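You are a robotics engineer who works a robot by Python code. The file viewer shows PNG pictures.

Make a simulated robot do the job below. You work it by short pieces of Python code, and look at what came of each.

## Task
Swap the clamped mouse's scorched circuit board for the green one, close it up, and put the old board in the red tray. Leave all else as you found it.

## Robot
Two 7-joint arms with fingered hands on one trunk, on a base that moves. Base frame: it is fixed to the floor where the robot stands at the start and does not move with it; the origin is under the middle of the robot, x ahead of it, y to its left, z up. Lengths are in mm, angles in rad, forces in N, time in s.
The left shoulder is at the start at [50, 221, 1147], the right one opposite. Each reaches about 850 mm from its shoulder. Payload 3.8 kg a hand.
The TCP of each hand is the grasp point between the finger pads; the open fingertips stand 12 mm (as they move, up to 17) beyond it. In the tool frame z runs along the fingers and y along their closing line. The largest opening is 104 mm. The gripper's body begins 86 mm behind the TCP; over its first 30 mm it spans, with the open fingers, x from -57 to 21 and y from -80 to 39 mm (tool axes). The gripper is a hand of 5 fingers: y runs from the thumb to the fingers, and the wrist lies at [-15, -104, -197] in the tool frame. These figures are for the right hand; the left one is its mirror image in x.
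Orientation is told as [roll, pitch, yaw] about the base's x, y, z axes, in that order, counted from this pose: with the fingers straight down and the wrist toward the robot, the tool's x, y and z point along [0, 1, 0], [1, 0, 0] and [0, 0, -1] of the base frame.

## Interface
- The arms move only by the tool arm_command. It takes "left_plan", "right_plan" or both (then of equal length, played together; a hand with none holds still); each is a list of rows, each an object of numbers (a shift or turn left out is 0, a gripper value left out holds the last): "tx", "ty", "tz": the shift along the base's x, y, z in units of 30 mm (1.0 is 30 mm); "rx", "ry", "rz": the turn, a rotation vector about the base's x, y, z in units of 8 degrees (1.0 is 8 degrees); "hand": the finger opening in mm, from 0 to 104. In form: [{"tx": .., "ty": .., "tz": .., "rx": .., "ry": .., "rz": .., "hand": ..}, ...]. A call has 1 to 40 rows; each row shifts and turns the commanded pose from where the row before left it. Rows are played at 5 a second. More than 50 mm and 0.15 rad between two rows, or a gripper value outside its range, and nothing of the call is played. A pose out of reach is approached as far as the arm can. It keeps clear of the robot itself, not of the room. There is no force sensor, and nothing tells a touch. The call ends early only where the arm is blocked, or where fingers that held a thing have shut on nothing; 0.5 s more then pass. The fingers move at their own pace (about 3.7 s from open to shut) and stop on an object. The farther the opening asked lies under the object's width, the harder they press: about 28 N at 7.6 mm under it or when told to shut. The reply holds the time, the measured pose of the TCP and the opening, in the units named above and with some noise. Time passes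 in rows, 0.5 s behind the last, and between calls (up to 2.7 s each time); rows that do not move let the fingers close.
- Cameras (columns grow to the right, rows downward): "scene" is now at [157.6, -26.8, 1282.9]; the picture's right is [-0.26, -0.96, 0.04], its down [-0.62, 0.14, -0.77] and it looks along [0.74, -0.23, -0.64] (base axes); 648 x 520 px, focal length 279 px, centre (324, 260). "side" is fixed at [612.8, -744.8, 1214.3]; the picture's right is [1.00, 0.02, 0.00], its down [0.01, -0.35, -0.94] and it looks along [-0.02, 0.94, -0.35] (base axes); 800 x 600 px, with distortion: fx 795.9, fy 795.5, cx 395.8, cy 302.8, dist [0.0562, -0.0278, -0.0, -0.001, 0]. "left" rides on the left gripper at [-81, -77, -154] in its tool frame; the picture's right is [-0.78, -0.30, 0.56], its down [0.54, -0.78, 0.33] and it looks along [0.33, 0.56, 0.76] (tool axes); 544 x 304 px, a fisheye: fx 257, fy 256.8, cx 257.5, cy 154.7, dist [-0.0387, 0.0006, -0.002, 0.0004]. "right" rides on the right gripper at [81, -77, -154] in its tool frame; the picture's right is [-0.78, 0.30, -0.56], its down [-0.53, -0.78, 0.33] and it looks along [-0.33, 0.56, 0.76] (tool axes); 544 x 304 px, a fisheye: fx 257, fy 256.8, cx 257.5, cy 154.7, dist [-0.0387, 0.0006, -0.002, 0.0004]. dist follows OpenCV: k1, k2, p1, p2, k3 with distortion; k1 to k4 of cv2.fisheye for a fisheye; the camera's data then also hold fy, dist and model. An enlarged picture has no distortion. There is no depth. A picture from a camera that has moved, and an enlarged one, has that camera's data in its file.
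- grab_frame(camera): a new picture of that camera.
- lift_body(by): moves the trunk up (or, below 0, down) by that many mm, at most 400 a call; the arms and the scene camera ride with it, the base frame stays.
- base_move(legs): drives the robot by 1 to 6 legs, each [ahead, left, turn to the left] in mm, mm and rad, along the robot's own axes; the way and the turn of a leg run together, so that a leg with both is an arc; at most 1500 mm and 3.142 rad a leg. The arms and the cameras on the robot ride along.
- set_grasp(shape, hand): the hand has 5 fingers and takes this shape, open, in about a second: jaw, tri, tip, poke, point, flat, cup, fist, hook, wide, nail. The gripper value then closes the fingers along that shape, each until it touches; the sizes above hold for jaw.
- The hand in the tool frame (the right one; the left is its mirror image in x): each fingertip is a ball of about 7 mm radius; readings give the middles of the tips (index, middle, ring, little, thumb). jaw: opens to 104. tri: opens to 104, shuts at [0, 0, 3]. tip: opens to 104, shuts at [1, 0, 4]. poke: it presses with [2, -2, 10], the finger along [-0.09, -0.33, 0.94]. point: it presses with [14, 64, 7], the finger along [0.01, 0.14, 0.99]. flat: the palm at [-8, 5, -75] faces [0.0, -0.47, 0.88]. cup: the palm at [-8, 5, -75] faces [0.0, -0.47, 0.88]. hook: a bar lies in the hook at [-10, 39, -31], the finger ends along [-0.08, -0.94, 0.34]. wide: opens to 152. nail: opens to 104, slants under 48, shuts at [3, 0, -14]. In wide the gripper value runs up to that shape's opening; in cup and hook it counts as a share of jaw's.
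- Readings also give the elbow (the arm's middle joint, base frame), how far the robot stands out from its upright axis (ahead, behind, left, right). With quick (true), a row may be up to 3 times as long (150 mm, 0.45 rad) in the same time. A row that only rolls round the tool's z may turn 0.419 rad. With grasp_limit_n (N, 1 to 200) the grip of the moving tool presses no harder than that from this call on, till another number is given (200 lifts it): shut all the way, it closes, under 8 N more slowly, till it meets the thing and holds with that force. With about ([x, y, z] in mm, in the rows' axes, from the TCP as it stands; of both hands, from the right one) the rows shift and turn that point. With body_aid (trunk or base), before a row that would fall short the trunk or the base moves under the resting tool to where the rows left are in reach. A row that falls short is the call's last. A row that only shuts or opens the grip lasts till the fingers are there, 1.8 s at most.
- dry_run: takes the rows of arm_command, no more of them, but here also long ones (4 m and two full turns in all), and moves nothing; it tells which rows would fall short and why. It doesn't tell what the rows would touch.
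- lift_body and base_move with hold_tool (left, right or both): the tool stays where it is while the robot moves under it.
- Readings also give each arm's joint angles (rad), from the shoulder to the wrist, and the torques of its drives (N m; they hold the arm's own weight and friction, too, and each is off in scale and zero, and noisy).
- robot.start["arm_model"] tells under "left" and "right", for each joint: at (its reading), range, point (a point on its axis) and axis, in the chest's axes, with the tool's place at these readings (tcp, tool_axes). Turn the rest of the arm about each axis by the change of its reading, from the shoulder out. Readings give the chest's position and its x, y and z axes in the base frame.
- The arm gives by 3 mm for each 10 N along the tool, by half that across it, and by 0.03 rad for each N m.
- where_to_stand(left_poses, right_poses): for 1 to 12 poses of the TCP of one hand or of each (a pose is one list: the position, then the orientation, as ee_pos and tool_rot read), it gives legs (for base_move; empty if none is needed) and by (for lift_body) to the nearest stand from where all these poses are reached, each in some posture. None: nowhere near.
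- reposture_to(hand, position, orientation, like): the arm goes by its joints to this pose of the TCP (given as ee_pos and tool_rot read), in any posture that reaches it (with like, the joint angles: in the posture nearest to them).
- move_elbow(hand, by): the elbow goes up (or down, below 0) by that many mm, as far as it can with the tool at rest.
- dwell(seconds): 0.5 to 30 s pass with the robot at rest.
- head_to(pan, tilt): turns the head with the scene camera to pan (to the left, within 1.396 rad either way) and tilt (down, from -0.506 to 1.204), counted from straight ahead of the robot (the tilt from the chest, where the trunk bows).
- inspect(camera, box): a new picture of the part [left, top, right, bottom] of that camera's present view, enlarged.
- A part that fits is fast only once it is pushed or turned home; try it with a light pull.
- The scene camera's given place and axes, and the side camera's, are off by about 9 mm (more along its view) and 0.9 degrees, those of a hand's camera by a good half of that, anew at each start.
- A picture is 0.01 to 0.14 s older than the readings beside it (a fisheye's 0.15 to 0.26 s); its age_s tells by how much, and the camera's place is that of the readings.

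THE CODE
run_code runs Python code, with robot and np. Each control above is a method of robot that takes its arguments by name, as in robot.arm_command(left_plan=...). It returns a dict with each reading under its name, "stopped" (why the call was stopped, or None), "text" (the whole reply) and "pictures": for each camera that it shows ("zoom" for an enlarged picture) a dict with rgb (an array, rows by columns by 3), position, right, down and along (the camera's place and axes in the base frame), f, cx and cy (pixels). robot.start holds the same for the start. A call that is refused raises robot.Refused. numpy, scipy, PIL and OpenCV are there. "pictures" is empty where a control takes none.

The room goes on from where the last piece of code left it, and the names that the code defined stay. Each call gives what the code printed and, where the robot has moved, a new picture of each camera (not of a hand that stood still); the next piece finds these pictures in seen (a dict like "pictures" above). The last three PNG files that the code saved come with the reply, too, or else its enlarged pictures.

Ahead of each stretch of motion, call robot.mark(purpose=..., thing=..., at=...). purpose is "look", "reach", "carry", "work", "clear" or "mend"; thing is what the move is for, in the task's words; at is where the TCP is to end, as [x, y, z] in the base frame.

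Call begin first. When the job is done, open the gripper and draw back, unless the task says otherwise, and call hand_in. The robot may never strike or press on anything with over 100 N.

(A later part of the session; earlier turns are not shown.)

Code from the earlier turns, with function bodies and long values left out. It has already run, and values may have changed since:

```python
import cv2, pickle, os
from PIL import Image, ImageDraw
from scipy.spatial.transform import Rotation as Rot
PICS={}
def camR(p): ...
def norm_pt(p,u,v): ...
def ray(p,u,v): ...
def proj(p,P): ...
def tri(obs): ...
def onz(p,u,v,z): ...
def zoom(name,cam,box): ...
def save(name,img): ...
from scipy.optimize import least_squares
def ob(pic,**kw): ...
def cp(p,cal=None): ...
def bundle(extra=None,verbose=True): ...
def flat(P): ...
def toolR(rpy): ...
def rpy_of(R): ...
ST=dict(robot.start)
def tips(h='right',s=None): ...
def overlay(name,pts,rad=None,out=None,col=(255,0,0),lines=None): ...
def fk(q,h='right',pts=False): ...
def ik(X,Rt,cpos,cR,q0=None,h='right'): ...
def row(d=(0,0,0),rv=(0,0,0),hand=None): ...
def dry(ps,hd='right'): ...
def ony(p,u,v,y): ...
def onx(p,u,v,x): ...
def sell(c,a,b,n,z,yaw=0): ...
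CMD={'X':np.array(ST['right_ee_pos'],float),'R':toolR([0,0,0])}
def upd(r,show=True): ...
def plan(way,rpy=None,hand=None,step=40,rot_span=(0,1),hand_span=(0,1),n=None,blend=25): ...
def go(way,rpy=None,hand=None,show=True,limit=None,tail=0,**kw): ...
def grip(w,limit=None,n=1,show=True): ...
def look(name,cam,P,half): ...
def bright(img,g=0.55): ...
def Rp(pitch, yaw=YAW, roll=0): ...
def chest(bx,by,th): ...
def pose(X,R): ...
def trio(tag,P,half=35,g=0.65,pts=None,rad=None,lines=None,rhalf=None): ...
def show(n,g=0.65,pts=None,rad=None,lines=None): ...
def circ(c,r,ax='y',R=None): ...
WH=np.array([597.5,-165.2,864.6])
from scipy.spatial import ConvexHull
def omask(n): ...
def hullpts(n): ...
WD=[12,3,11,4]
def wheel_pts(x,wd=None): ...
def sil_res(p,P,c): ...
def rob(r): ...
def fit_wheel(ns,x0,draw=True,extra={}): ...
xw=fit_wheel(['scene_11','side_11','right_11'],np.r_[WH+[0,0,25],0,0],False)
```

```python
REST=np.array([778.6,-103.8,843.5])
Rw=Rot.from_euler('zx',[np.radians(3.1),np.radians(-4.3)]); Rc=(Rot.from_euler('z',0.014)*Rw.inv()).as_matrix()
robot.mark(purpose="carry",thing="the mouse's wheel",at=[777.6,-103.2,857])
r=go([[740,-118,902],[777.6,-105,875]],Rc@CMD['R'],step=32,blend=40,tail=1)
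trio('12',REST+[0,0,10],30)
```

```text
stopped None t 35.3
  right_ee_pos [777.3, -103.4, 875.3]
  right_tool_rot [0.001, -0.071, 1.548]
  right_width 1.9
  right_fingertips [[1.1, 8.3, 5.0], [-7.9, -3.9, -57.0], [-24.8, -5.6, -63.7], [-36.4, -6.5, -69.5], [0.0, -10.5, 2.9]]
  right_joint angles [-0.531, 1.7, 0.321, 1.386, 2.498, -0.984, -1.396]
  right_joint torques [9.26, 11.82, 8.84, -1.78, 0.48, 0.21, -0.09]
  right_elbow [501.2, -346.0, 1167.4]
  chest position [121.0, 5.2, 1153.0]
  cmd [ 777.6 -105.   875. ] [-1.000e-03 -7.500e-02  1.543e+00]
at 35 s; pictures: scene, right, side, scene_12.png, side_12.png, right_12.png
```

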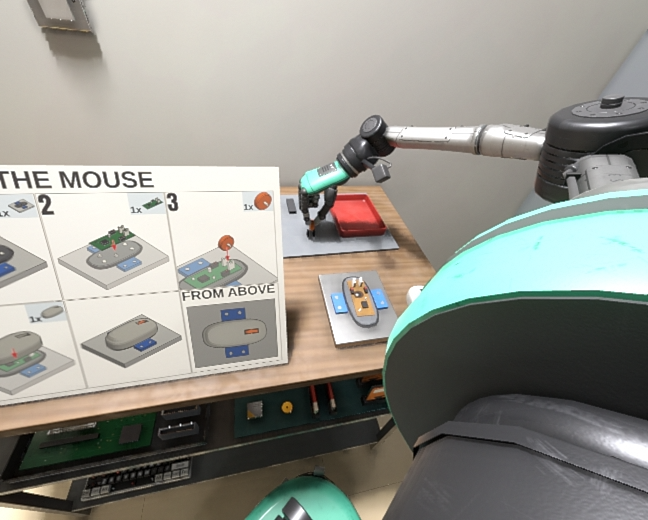

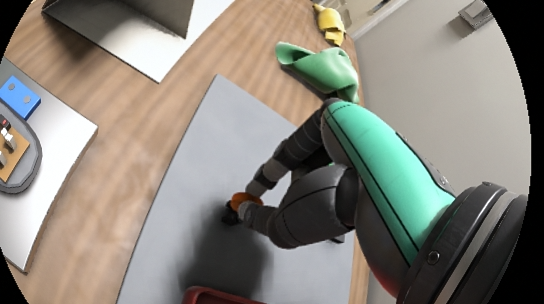

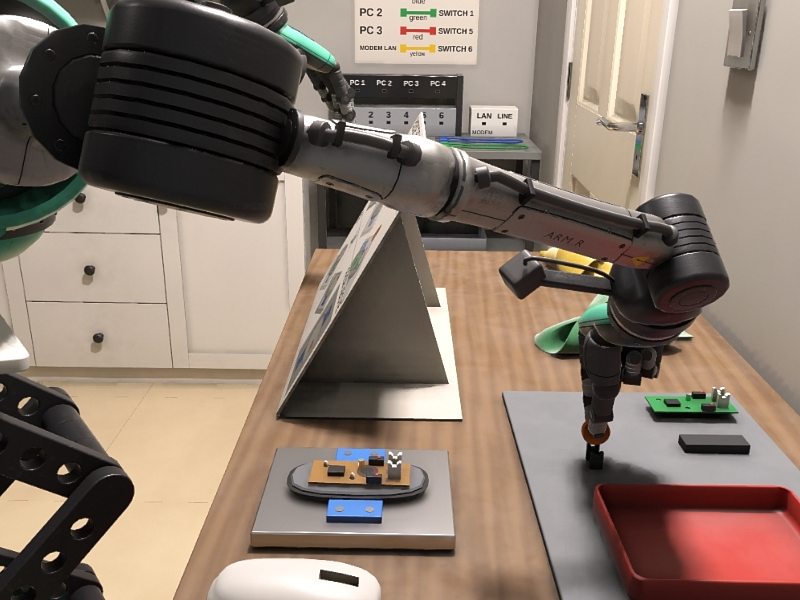

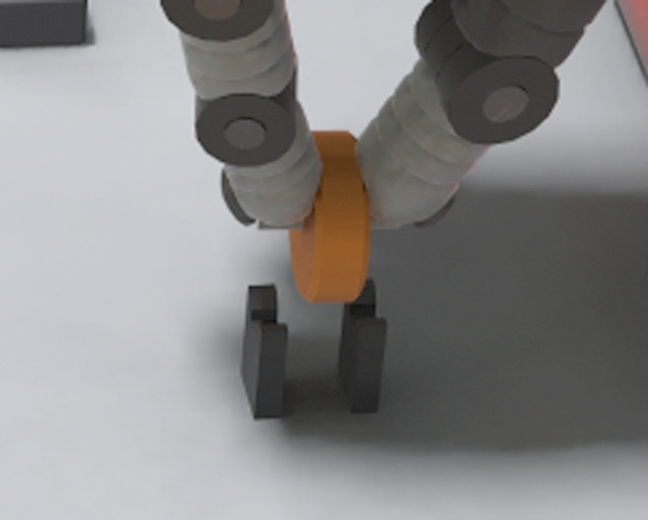

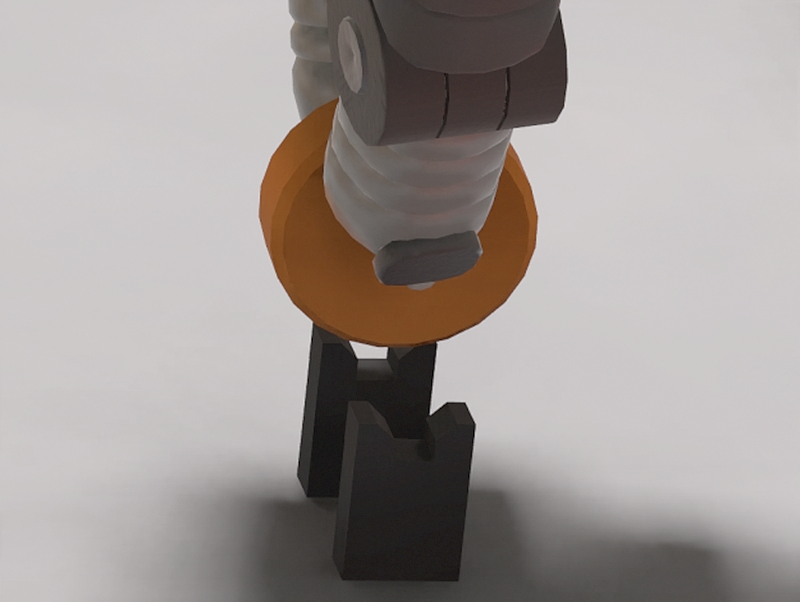

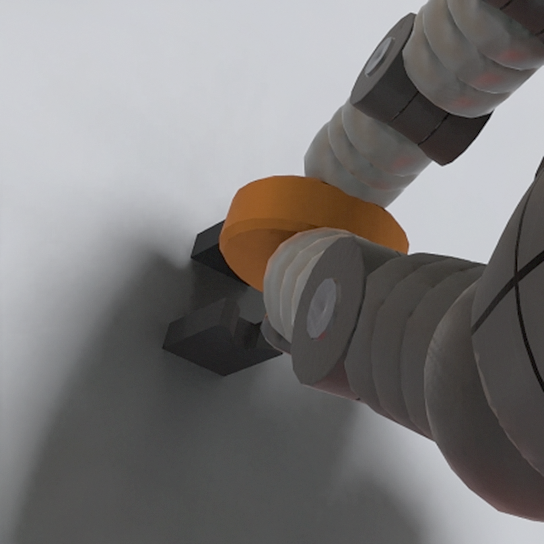

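```python
xw=fit_wheel(['scene_12','side_12'],np.r_[REST+[0,0,19],0,0],False)
xw=fit_wheel(['scene_12','side_12','right_12'],np.r_[REST+[0,0,19],0,0],False)
S=cp('side_12');C=cp('scene_12');H=cp('right_12')
a=tri([(S,358,423),(C,386,320)]);b=tri([(S,341,579),(C,378,411)]);c=tri([(S,323,342),(C,288,325)]);print(a,b,c)
print(onx(C,356,320,a[0][0]),onx(C,260,325,c[0][0]),ony(S,474,424,a[0][1]))
print(onz(H,162,347,829),onz(H,224,377,829),onz(H,168,324,829),onz(H,191,258,829),onz(H,197,236,829))
```

```text
wheel [ 777.11 -104.4   862.91] yaw,roll deg [-2.2 -0.7] shifts [ 0.5   0.28 -0.05 -0.08 -0.04  0.01  0.13] cost 30.5
wheel [ 777.17 -104.96  863.15] yaw,roll deg [-1.8 -0.3] shifts [ 0.44  0.85 -0.3  -0.28 -0.01  0.02  1.3  -0.76  0.17  0.09] cost 59.0
(array([ 773.4, -113.4,  846. ]), [0.3, 0.3]) (array([ 773.1, -113.6,  829. ]), [0.0, 0.0]) (array([772.9, -98.6, 846.2]), [0.3, 0.3])
[ 773.4 -108.8  846.6] [772.9 -94.3 846.7] [ 784.1 -113.4  845.9]
[ 776.1 -113.5  829. ] [ 787.2 -113.4  829. ] [ 775.8 -109.9  829. ] [775.8 -98.8 829. ] [775.5 -95.  829. ]
at 35 s; pictures: none, as the robot has not moved
```

```python
X=CMD['X']
r=go([X+[1.2,0.4,-3],X+[1.2,0.4,-19]],Rot.from_euler('z',0.035).as_matrix()@CMD['R'],n=7,blend=2,rot_span=(0,.25),tail=1)
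trio('13',REST+[0,0,3],26)
xw=fit_wheel(['scene_13','side_13'],np.r_[REST,0,0],False)
```

```text
stopped None t 37.2
  right_ee_pos [778.0, -102.1, 856.8]
  right_tool_rot [0.001, -0.073, 1.578]
  right_width 1.9
  right_fingertips [[0.3, 7.6, 5.5], [-7.9, -3.9, -57.0], [-24.8, -5.6, -63.7], [-36.4, -6.5, -69.5], [0.6, -10.5, 2.6]]
  right_joint angles [-0.682, 1.768, 0.363, 1.332, 2.635, -0.962, -1.524]
  right_joint torques [8.94, 9.88, 7.12, -2.33, 0.26, 0.4, -0.14]
  right_elbow [514.7, -333.8, 1172.5]
  chest position [120.6, 4.5, 1152.6]
  cmd [ 778.8 -104.6  856. ] [-1.000e-03 -7.500e-02  1.578e+00]
wheel [ 779.07 -103.88  845.62] yaw,roll deg [-2.7 -2.1] shifts [ 0.16  0.16 -0.35 -0.03 -0.03  0.06  0.1 ] cost 59.4
at 37 s; pictures: scene, right, side, scene_13.png, side_13.png, right_13.png
```

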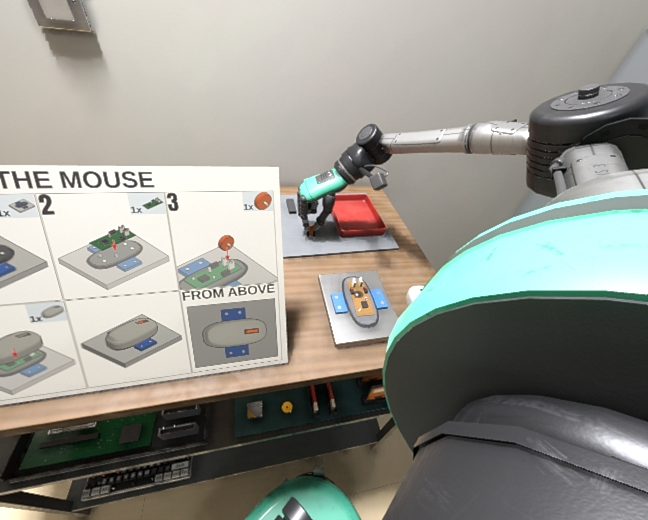

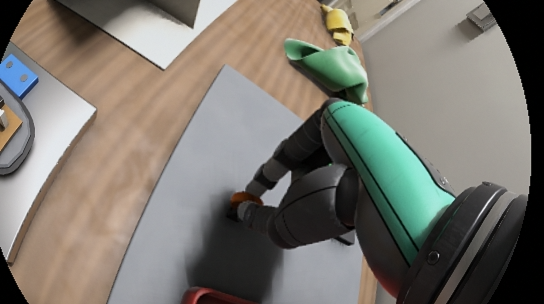

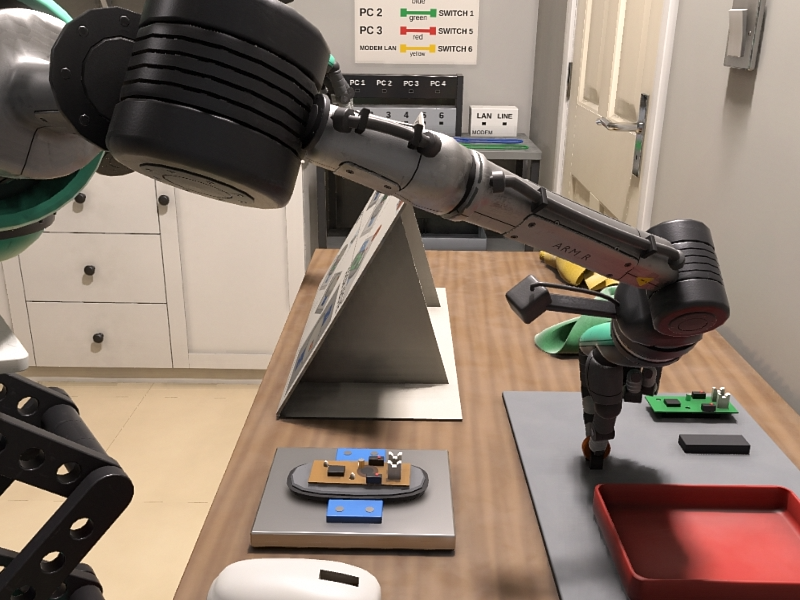

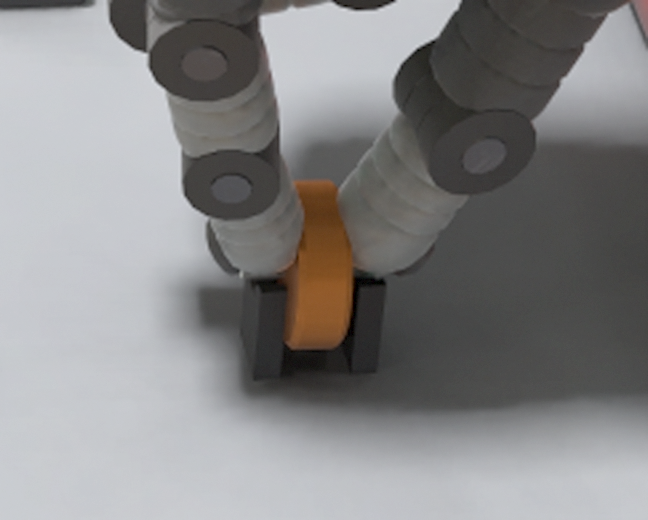

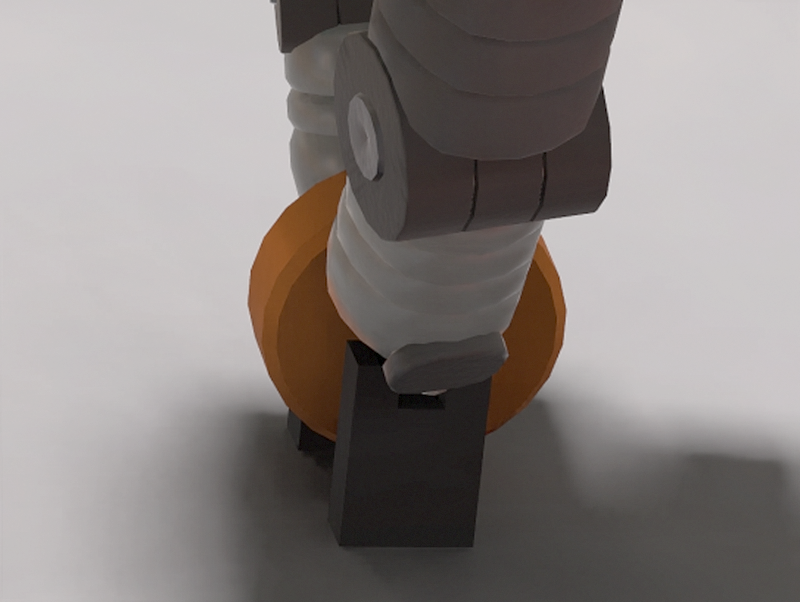

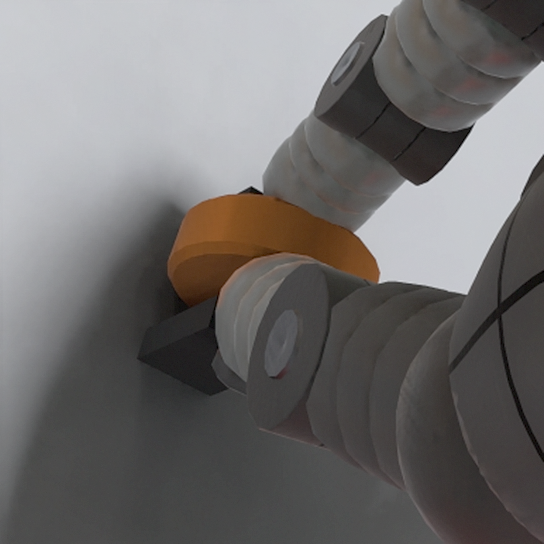

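```python
WR={'cmd':dict(CMD),'st':dict(ST)}
robot.mark(purpose="clear",thing="the mouse's wheel",at=[778,-103,885])
grip(17,show=False)
r=go([CMD['X']+[0,0,28]],n=4)
trio('14',REST+[0,0,3],26)
xw=fit_wheel(['scene_14','side_14'],np.r_[REST,0,0],False)
```

```text
stopped None t 39.9
  right_ee_pos [777.5, -103.7, 884.7]
  right_tool_rot [0.003, -0.073, 1.578]
  right_width 17.8
  right_fingertips [[-0.4, 15.7, 3.8], [-9.2, -3.6, -47.5], [-25.5, -7.6, -56.0], [-36.5, -8.5, -62.4], [-0.2, -17.4, 3.3]]
  right_joint angles [-0.578, 1.7, 0.398, 1.367, 2.487, -1.033, -1.405]
  right_joint torques [8.45, 12.01, 8.63, -1.91, 0.66, 0.05, -0.17]
  right_elbow [501.5, -343.7, 1164.3]
  chest position [121.6, 5.4, 1151.2]
  cmd [ 778.8 -104.6  884. ] [-1.000e-03 -7.500e-02  1.578e+00]
wheel [ 778.14 -103.65  843.77] yaw,roll deg [ 0.9 -1.9] shifts [ 0.24  0.2  -0.41 -0.04 -0.03  0.07  0.16] cost 36.3
at 40 s; pictures: scene, right, side, scene_14.png, side_14.png, right_14.png
```

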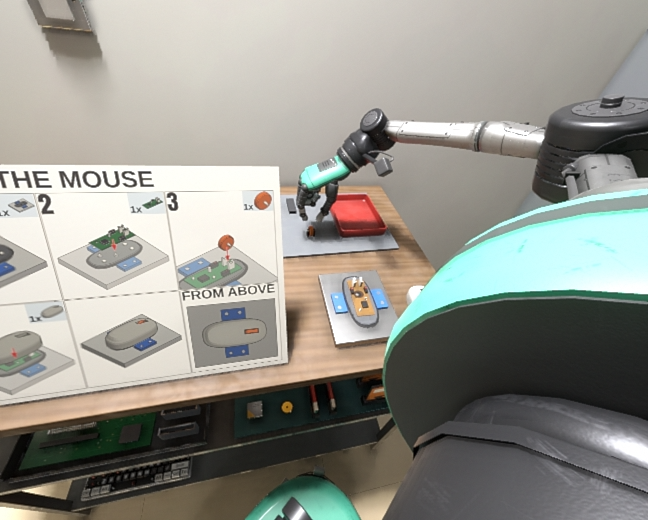

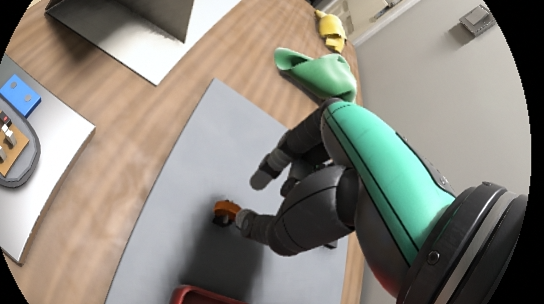

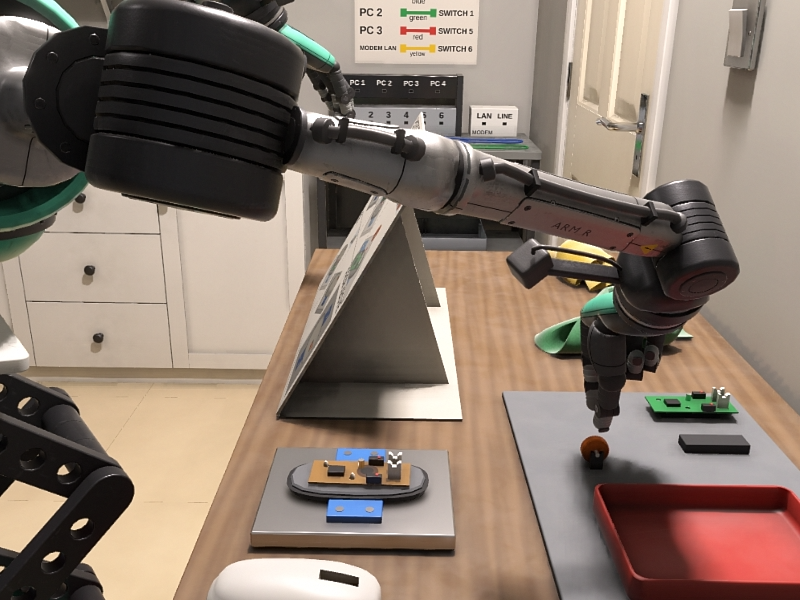

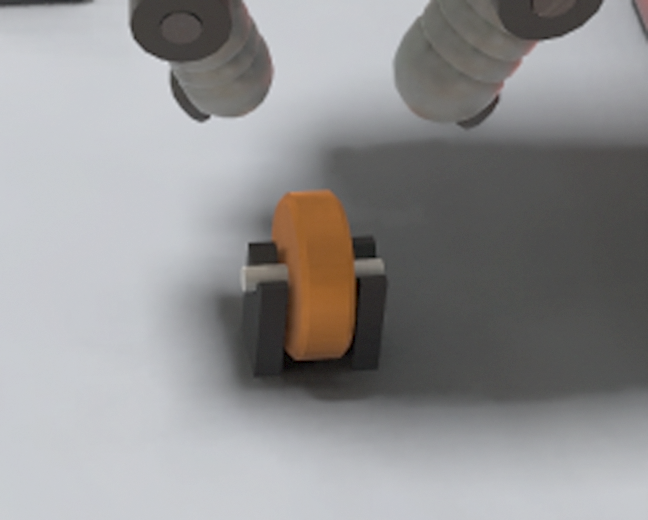

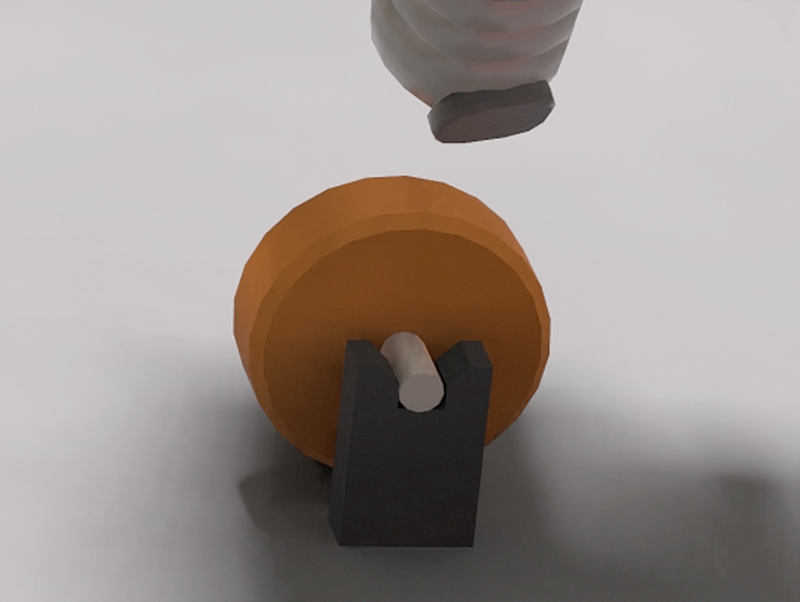

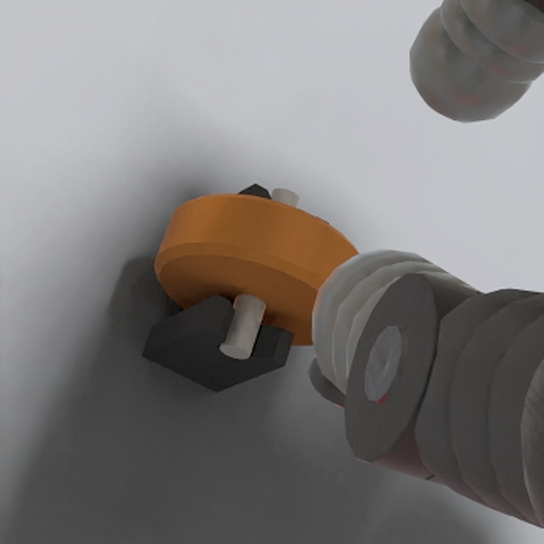

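```python
look('scene_old','scene',[568,-165,851],45);look('side_old','side',[568,-165,851],40)
PITCH=0.25
robot.mark(purpose="reach",thing="the scorched circuit board",at=[579.4,-164.2,859])
r=go([[579.4,-165.6,900],[579.4,-165.6,859.5]],Rp(PITCH,roll=0.025),hand=46,step=28,blend=24,rot_span=(0,.8),tail=1)
trio('15',[578,-165,855],34,pts=tips()[[0,4]],rad=7)
```

```text
stopped None t 42.8
  right_ee_pos [577.5, -165.1, 859.2]
  right_tool_rot [-0.249, -0.024, 1.582]
  right_width 43.6
  right_fingertips [[-0.3, 29.1, 3.7], [-9.2, -3.6, -47.5], [-25.5, -7.6, -56.0], [-36.5, -8.5, -62.4], [-0.2, -31.3, 3.3]]
  right_joint angles [-0.803, 0.541, 1.014, 2.318, 1.566, -1.295, -1.22]
  right_joint torques [-0.94, 5.95, 6.39, 2.39, 0.45, 0.57, -0.11]
  right_elbow [246.9, -392.3, 994.4]
  chest position [121.5, 5.4, 1151.5]
  cmd [ 579.4 -165.6  859.5] [-0.25  -0.025  1.583]
at 43 s; pictures: scene, right, side, scene_15.png, side_15.png, right_15.png
```

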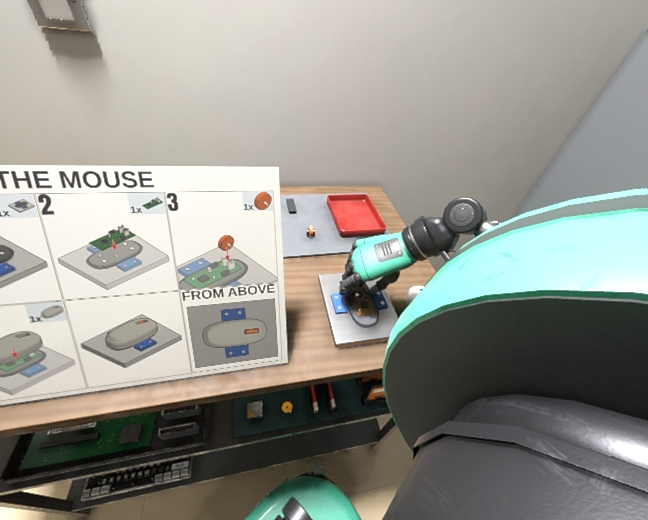

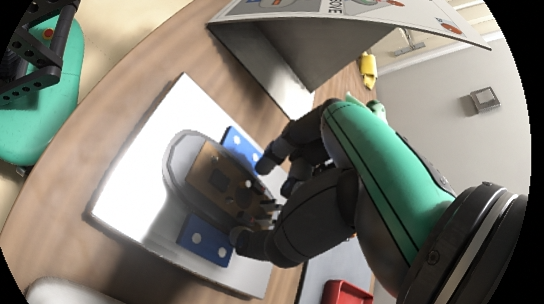

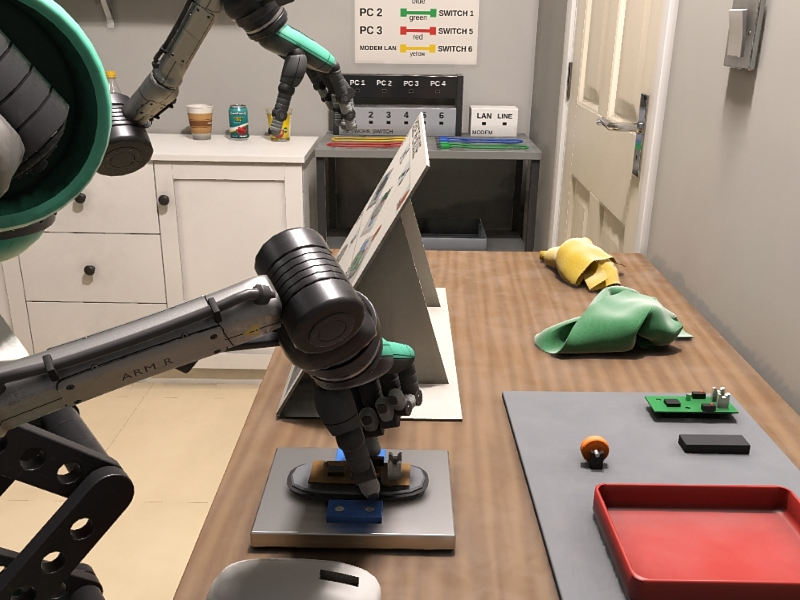

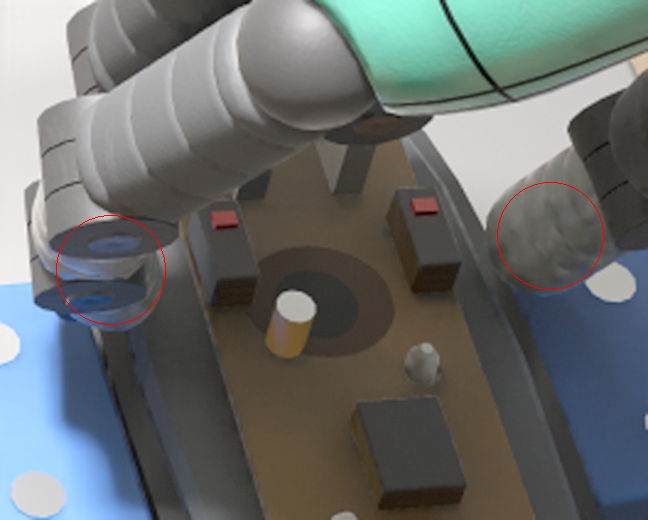

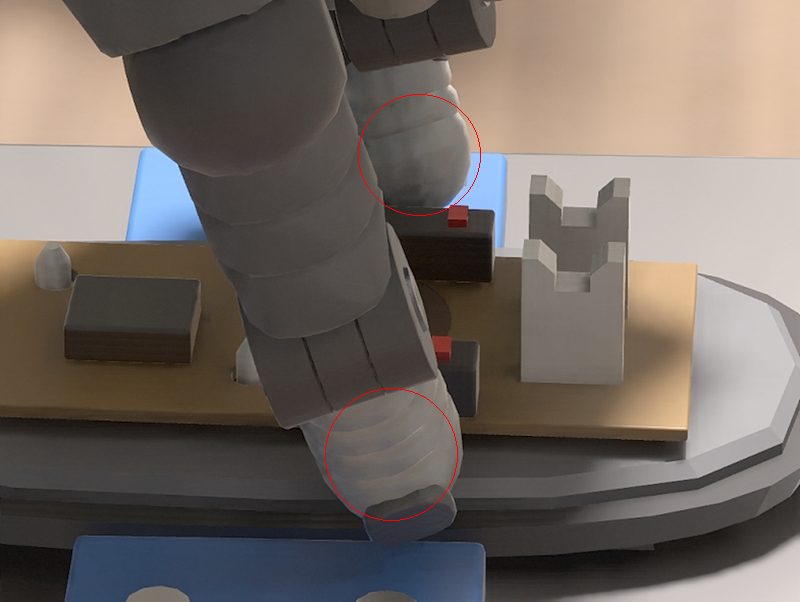

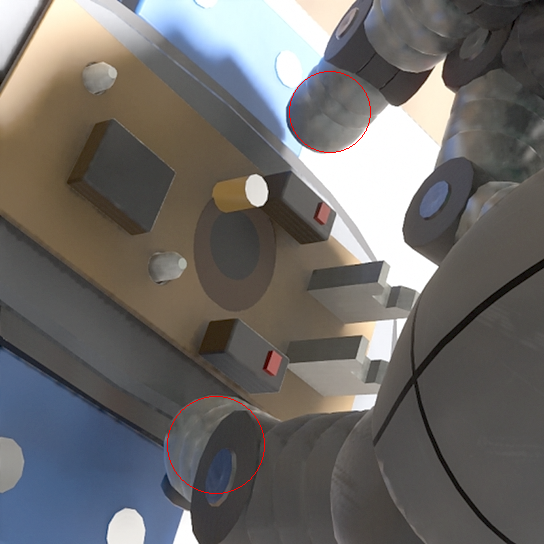

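```python
d=np.array([2.3,0.9,-1.0])
r=robot.arm_command(right_plan=[row(d/2),row(d/2),{'hand':0.0},row()],grasp_limit_n=6);CMD['X']=CMD['X']+d;upd(r)
B0={'cmd':dict(CMD),'st':dict(ST)}
trio('16',[578,-165,855],34,pts=tips()[[0,4]],rad=7)
```

```text
stopped None t 45.1
  right_ee_pos [582.2, -164.2, 857.8]
  right_tool_rot [-0.249, -0.026, 1.581]
  right_width 27.6
  right_fingertips [[-0.2, 21.0, 3.8], [-7.7, -4.8, -54.2], [-25.0, -6.4, -61.9], [-36.6, -8.1, -67.1], [0.4, -22.4, 3.3]]
  right_joint angles [-0.796, 0.553, 1.009, 2.306, 1.566, -1.292, -1.216]
  right_joint torques [-1.73, 5.79, 6.37, 2.36, 0.28, 0.29, -0.14]
  right_elbow [249.5, -397.3, 994.3]
  chest position [121.5, 5.4, 1151.5]
  cmd [ 581.7 -164.7  858.5] [-0.25  -0.025  1.583]
at 45 s; pictures: scene, right, side, scene_16.png, side_16.png, right_16.png
```

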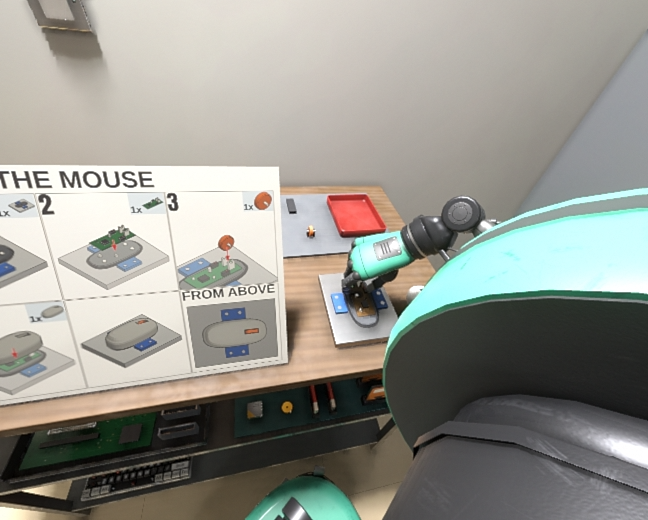

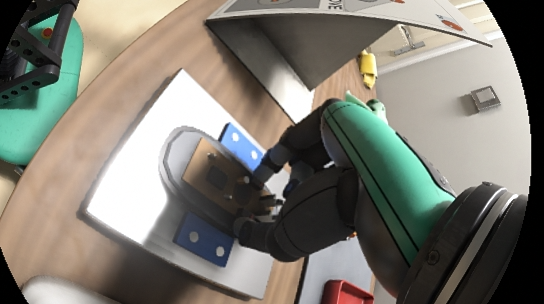

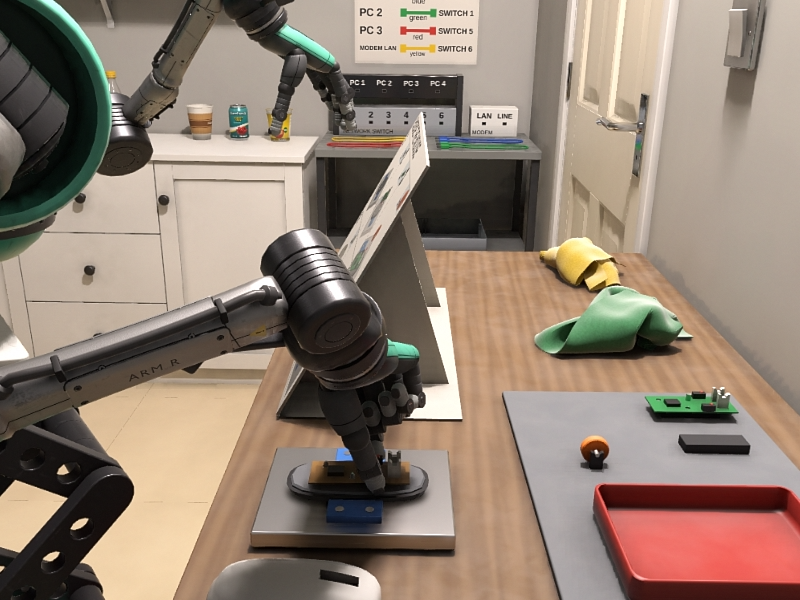

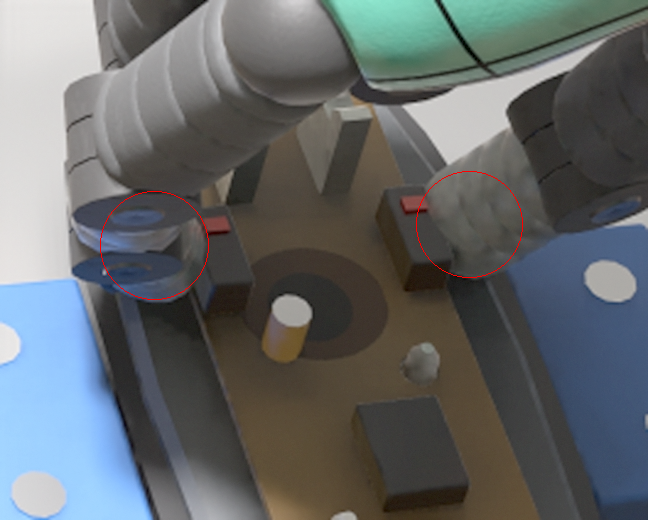

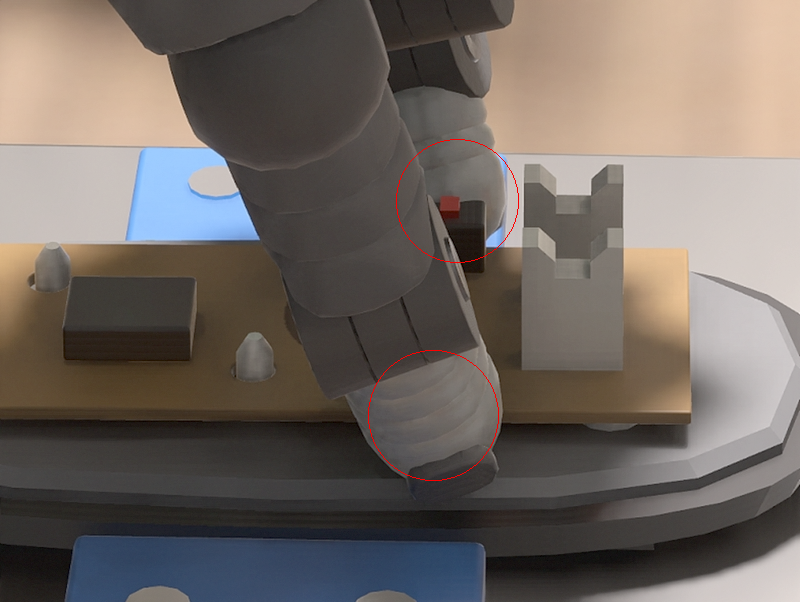

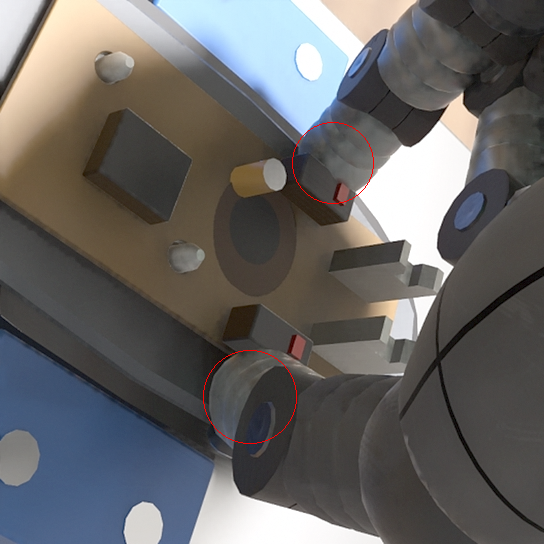

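```python
robot.mark(purpose="carry",thing="the scorched circuit board",at=[582,-164,882])
r=go([CMD['X']+[0,-0.3,24]],n=6)
trio('17',[570,-165,862],42)
```

```text
stopped None t 46.6
  right_ee_pos [582.3, -165.5, 883.7]
  right_tool_rot [-0.249, -0.025, 1.581]
  right_width 27.2
  right_fingertips [[0.0, 20.9, 3.5], [-9.0, -1.7, -59.4], [-25.3, -4.9, -65.0], [-37.3, -5.7, -70.8], [0.4, -22.4, 3.3]]
  right_joint angles [-0.791, 0.569, 1.075, 2.335, 1.604, -1.34, -1.169]
  right_joint torques [-0.68, 6.94, 6.84, 2.31, 0.48, 0.5, -0.12]
  right_elbow [253.8, -397.5, 995.6]
  chest position [121.6, 5.4, 1151.5]
  cmd [ 581.7 -165.   882.5] [-0.25  -0.025  1.583]
at 47 s; pictures: scene, right, side, scene_17.png, side_17.png, right_17.png
```

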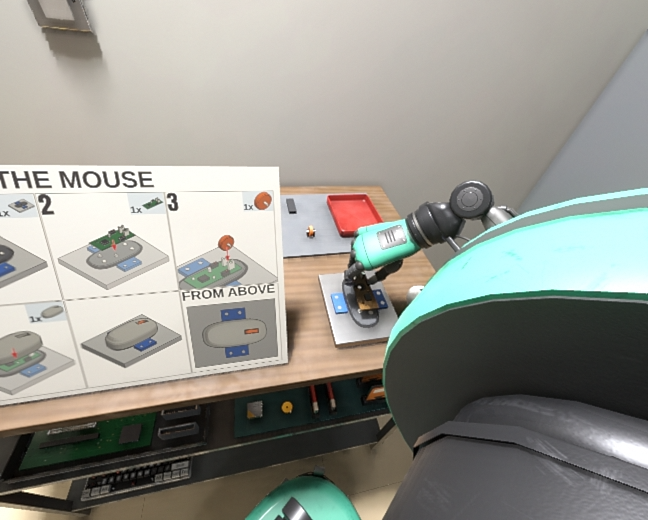

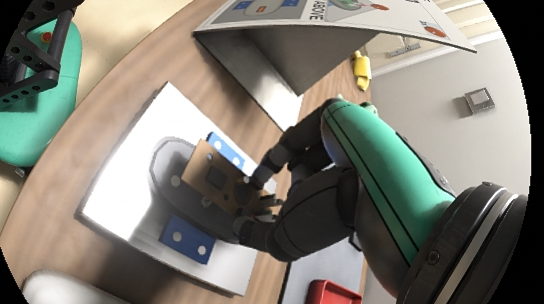

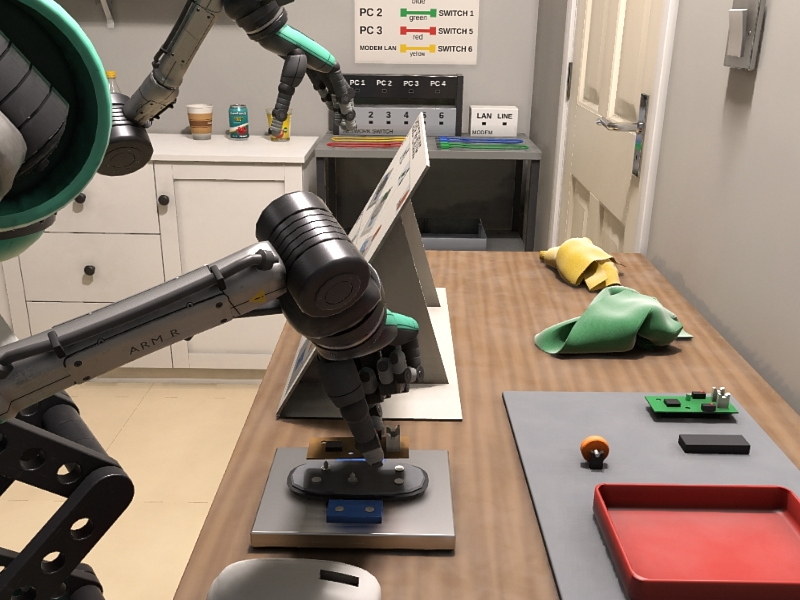

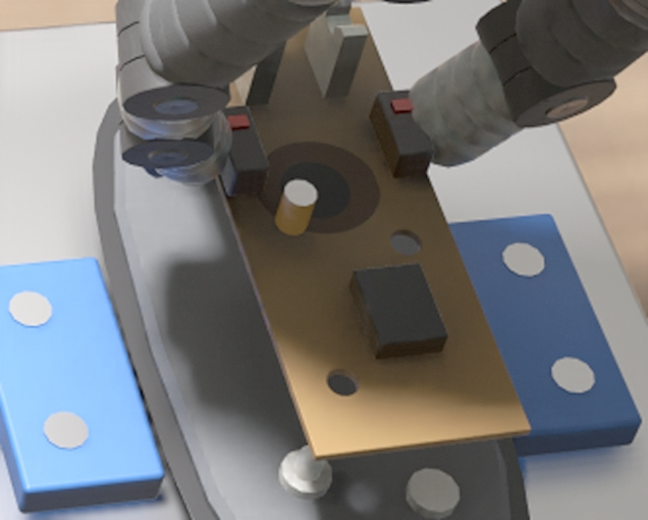

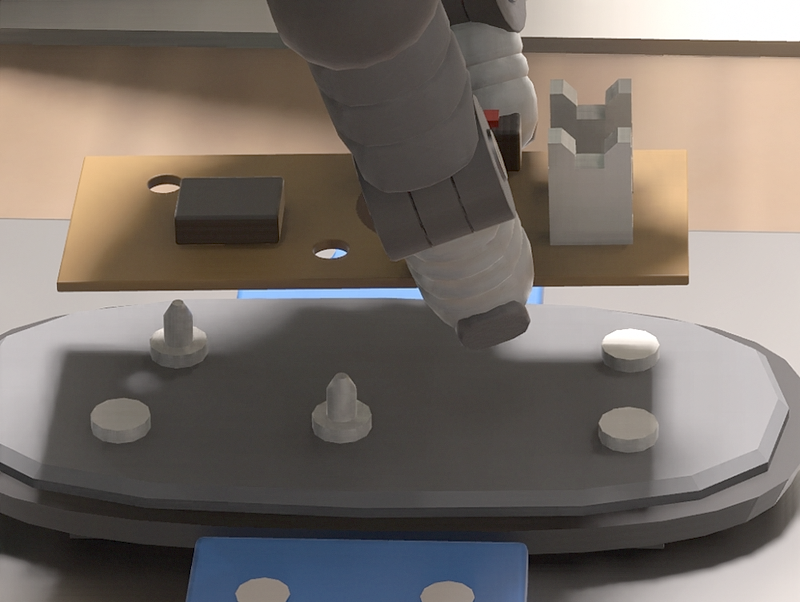

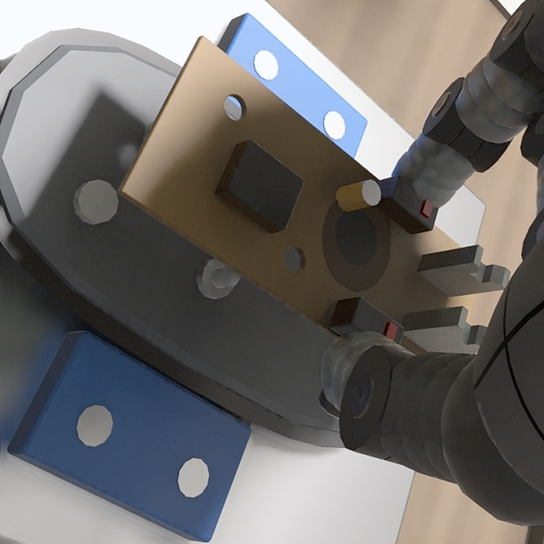

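```python
look('scene_tr','scene',[838,-235,840],90);zoom('side_tr','side',[580,450,800,600])
def rect(c,a,b,z,yaw=0.02): return Rot.from_euler('z',yaw).apply([[a,b,0],[a,-b,0],[-a,-b,0],[-a,b,0],[a,b,0]])+[c[0],c[1],z]
for n in ['scene_tr','side_tr','right_mat']: show(n,lines=[rect((842,-233),75,60,z) for z in (829,851)])
```

```text
at 47 s; pictures: scene_tr.png, side_tr.png, right_mat.png
```

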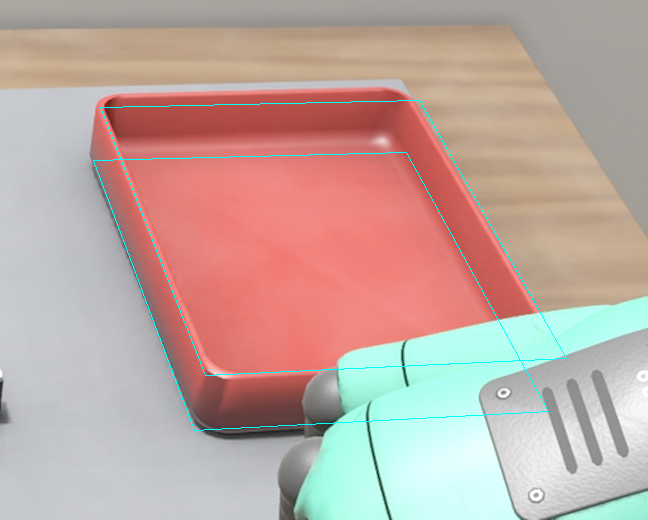

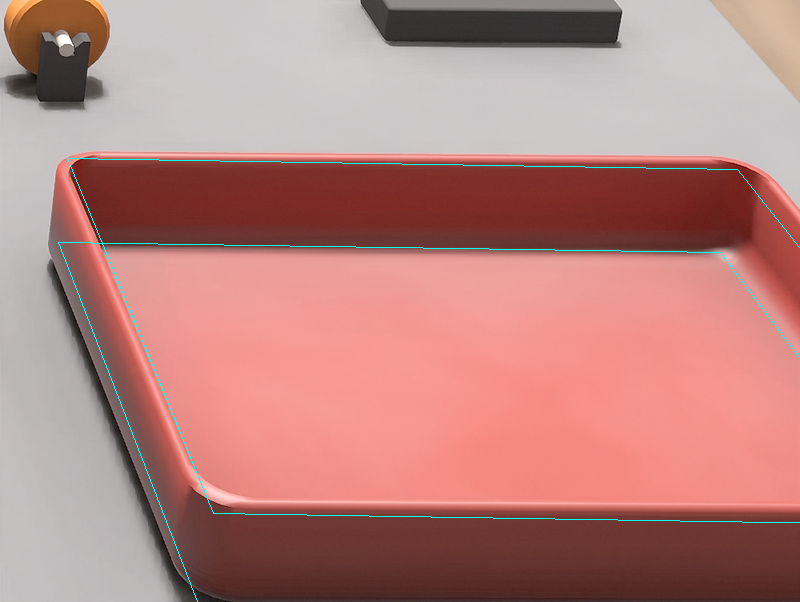

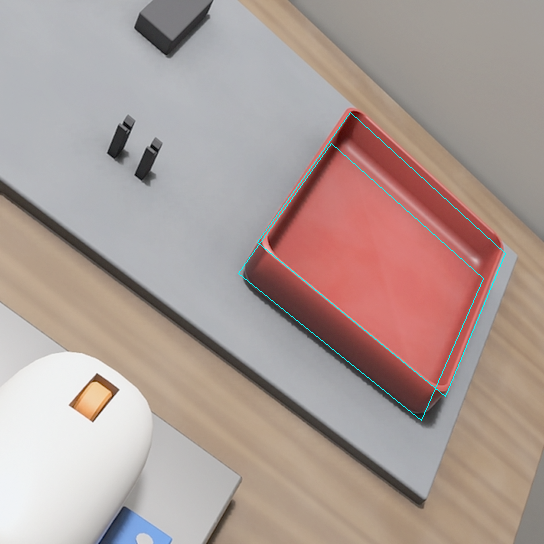

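```python
rows,_,_=plan([[850,-229,893],[850,-229,845]],step=32,blend=22)
print(robot.dry_run(right_plan=rows)['text'].split('\n')[0])
robot.mark(purpose="carry",thing="the scorched circuit board",at=[850,-229,845])
r=go([[850,-229,893],[850,-229,845]],step=32,blend=22,tail=1)
trio('18',[840,-229,838],50)
```

```text
every row is in reach
stopped None t 50.0
  right_ee_pos [848.9, -228.1, 845.4]
  right_tool_rot [-0.248, -0.024, 1.585]
  right_width 27.2
  right_fingertips [[0.0, 20.9, 3.5], [-9.0, -1.7, -59.4], [-25.3, -4.9, -65.0], [-37.3, -5.7, -70.8], [0.4, -22.4, 3.3]]
  right_joint angles [-0.792, 1.738, 0.363, 0.99, 2.791, -1.019, -1.963]
  right_joint torques [8.56, 10.09, 6.65, -2.88, 0.46, -0.04, -0.11]
  right_elbow [511.6, -337.6, 1159.7]
  chest position [120.7, 4.2, 1149.5]
  cmd [ 850. -229.  845.] [-0.25  -0.025  1.583]
at 50 s; pictures: scene, right, side, scene_18.png, side_18.png, right_18.png
```

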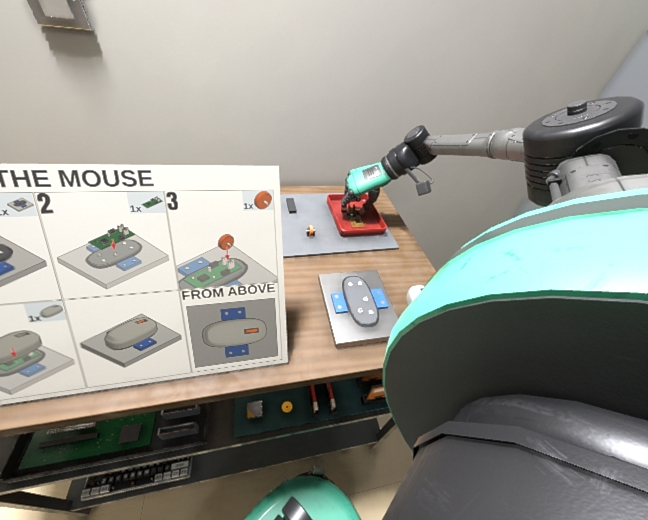

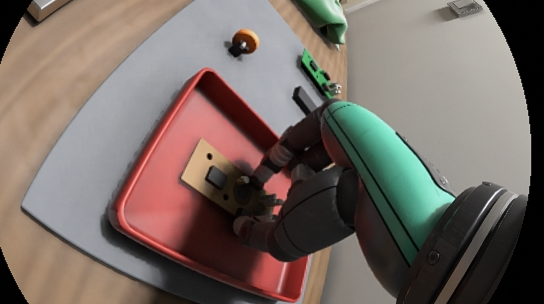

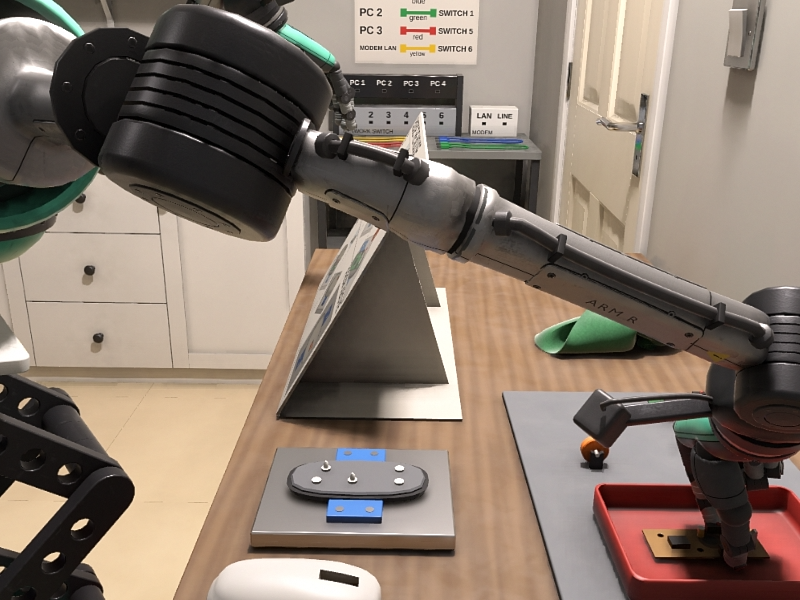

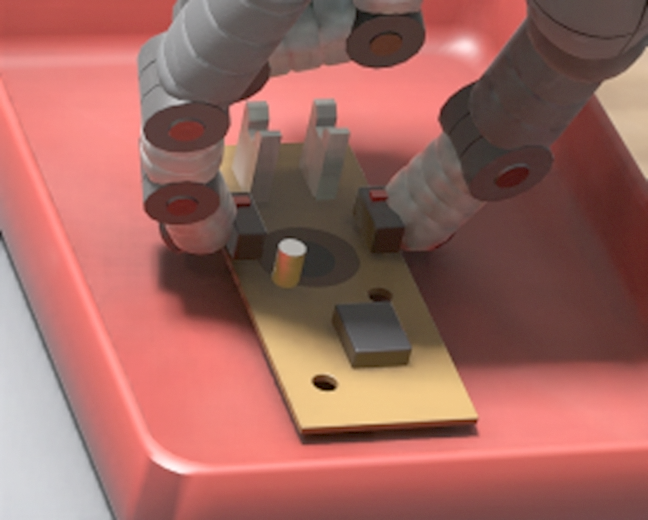

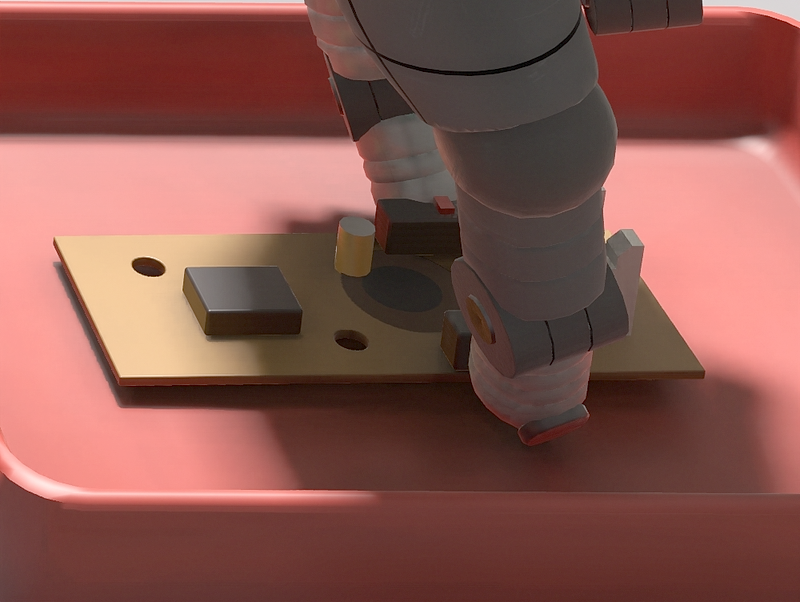

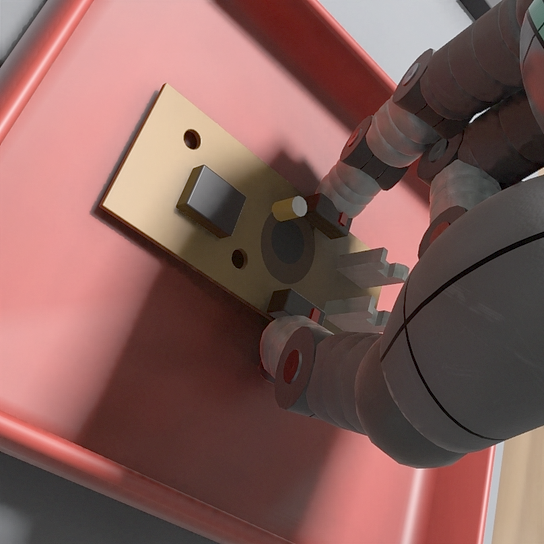

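```python
for n,uvs in [('right_17',[(202,35),(118,189)]),('right_18',[(165,83),(102,205)])]: print(n,[np.degrees(np.arctan(norm_pt(PICS[n],*uv))).round(2) for uv in uvs])
robot.mark(purpose="clear",thing="the scorched circuit board",at=[850,-229,843.5])
r=robot.arm_command(right_plan=[row((0,0,-1.5)),{'hand':46.0}]);CMD['X']=CMD['X']+[0,0,-1.5];upd(r)
look('scene_pins','scene',[560,-165,851],42);look('side_pins','side',[566,-165,851],38);look('right_gb','right',[880,-20,840],75)
for n in ['scene_pins','side_pins','right_gb']: show(n,0.8)
```

```text
right_17 [array([-12.55,  -3.93]), array([-17.32,   5.42])]
right_18 [array([-12.66,  -3.88]), array([-17.2 ,   5.53])]
stopped None t 51.7
  right_ee_pos [849.4, -227.7, 844.2]
  right_tool_rot [-0.248, -0.02, 1.585]
  right_width 49.9
  right_fingertips [[0.2, 29.4, 3.6], [-7.9, -3.9, -48.3], [-25.5, -6.4, -56.9], [-36.8, -8.1, -63.1], [0.1, -34.6, 2.3]]
  right_joint angles [-0.798, 1.742, 0.363, 0.991, 2.794, -1.016, -1.965]
  right_joint torques [6.96, 10.26, 5.7, -3.6, 0.26, -0.1, -0.1]
  right_elbow [509.7, -336.3, 1158.3]
  chest position [120.4, 4.5, 1149.4]
  cmd [ 850.  -229.   843.5] [-0.25  -0.025  1.583]
at 52 s; pictures: scene, right, side, scene_pins.png, side_pins.png, right_gb.png
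```

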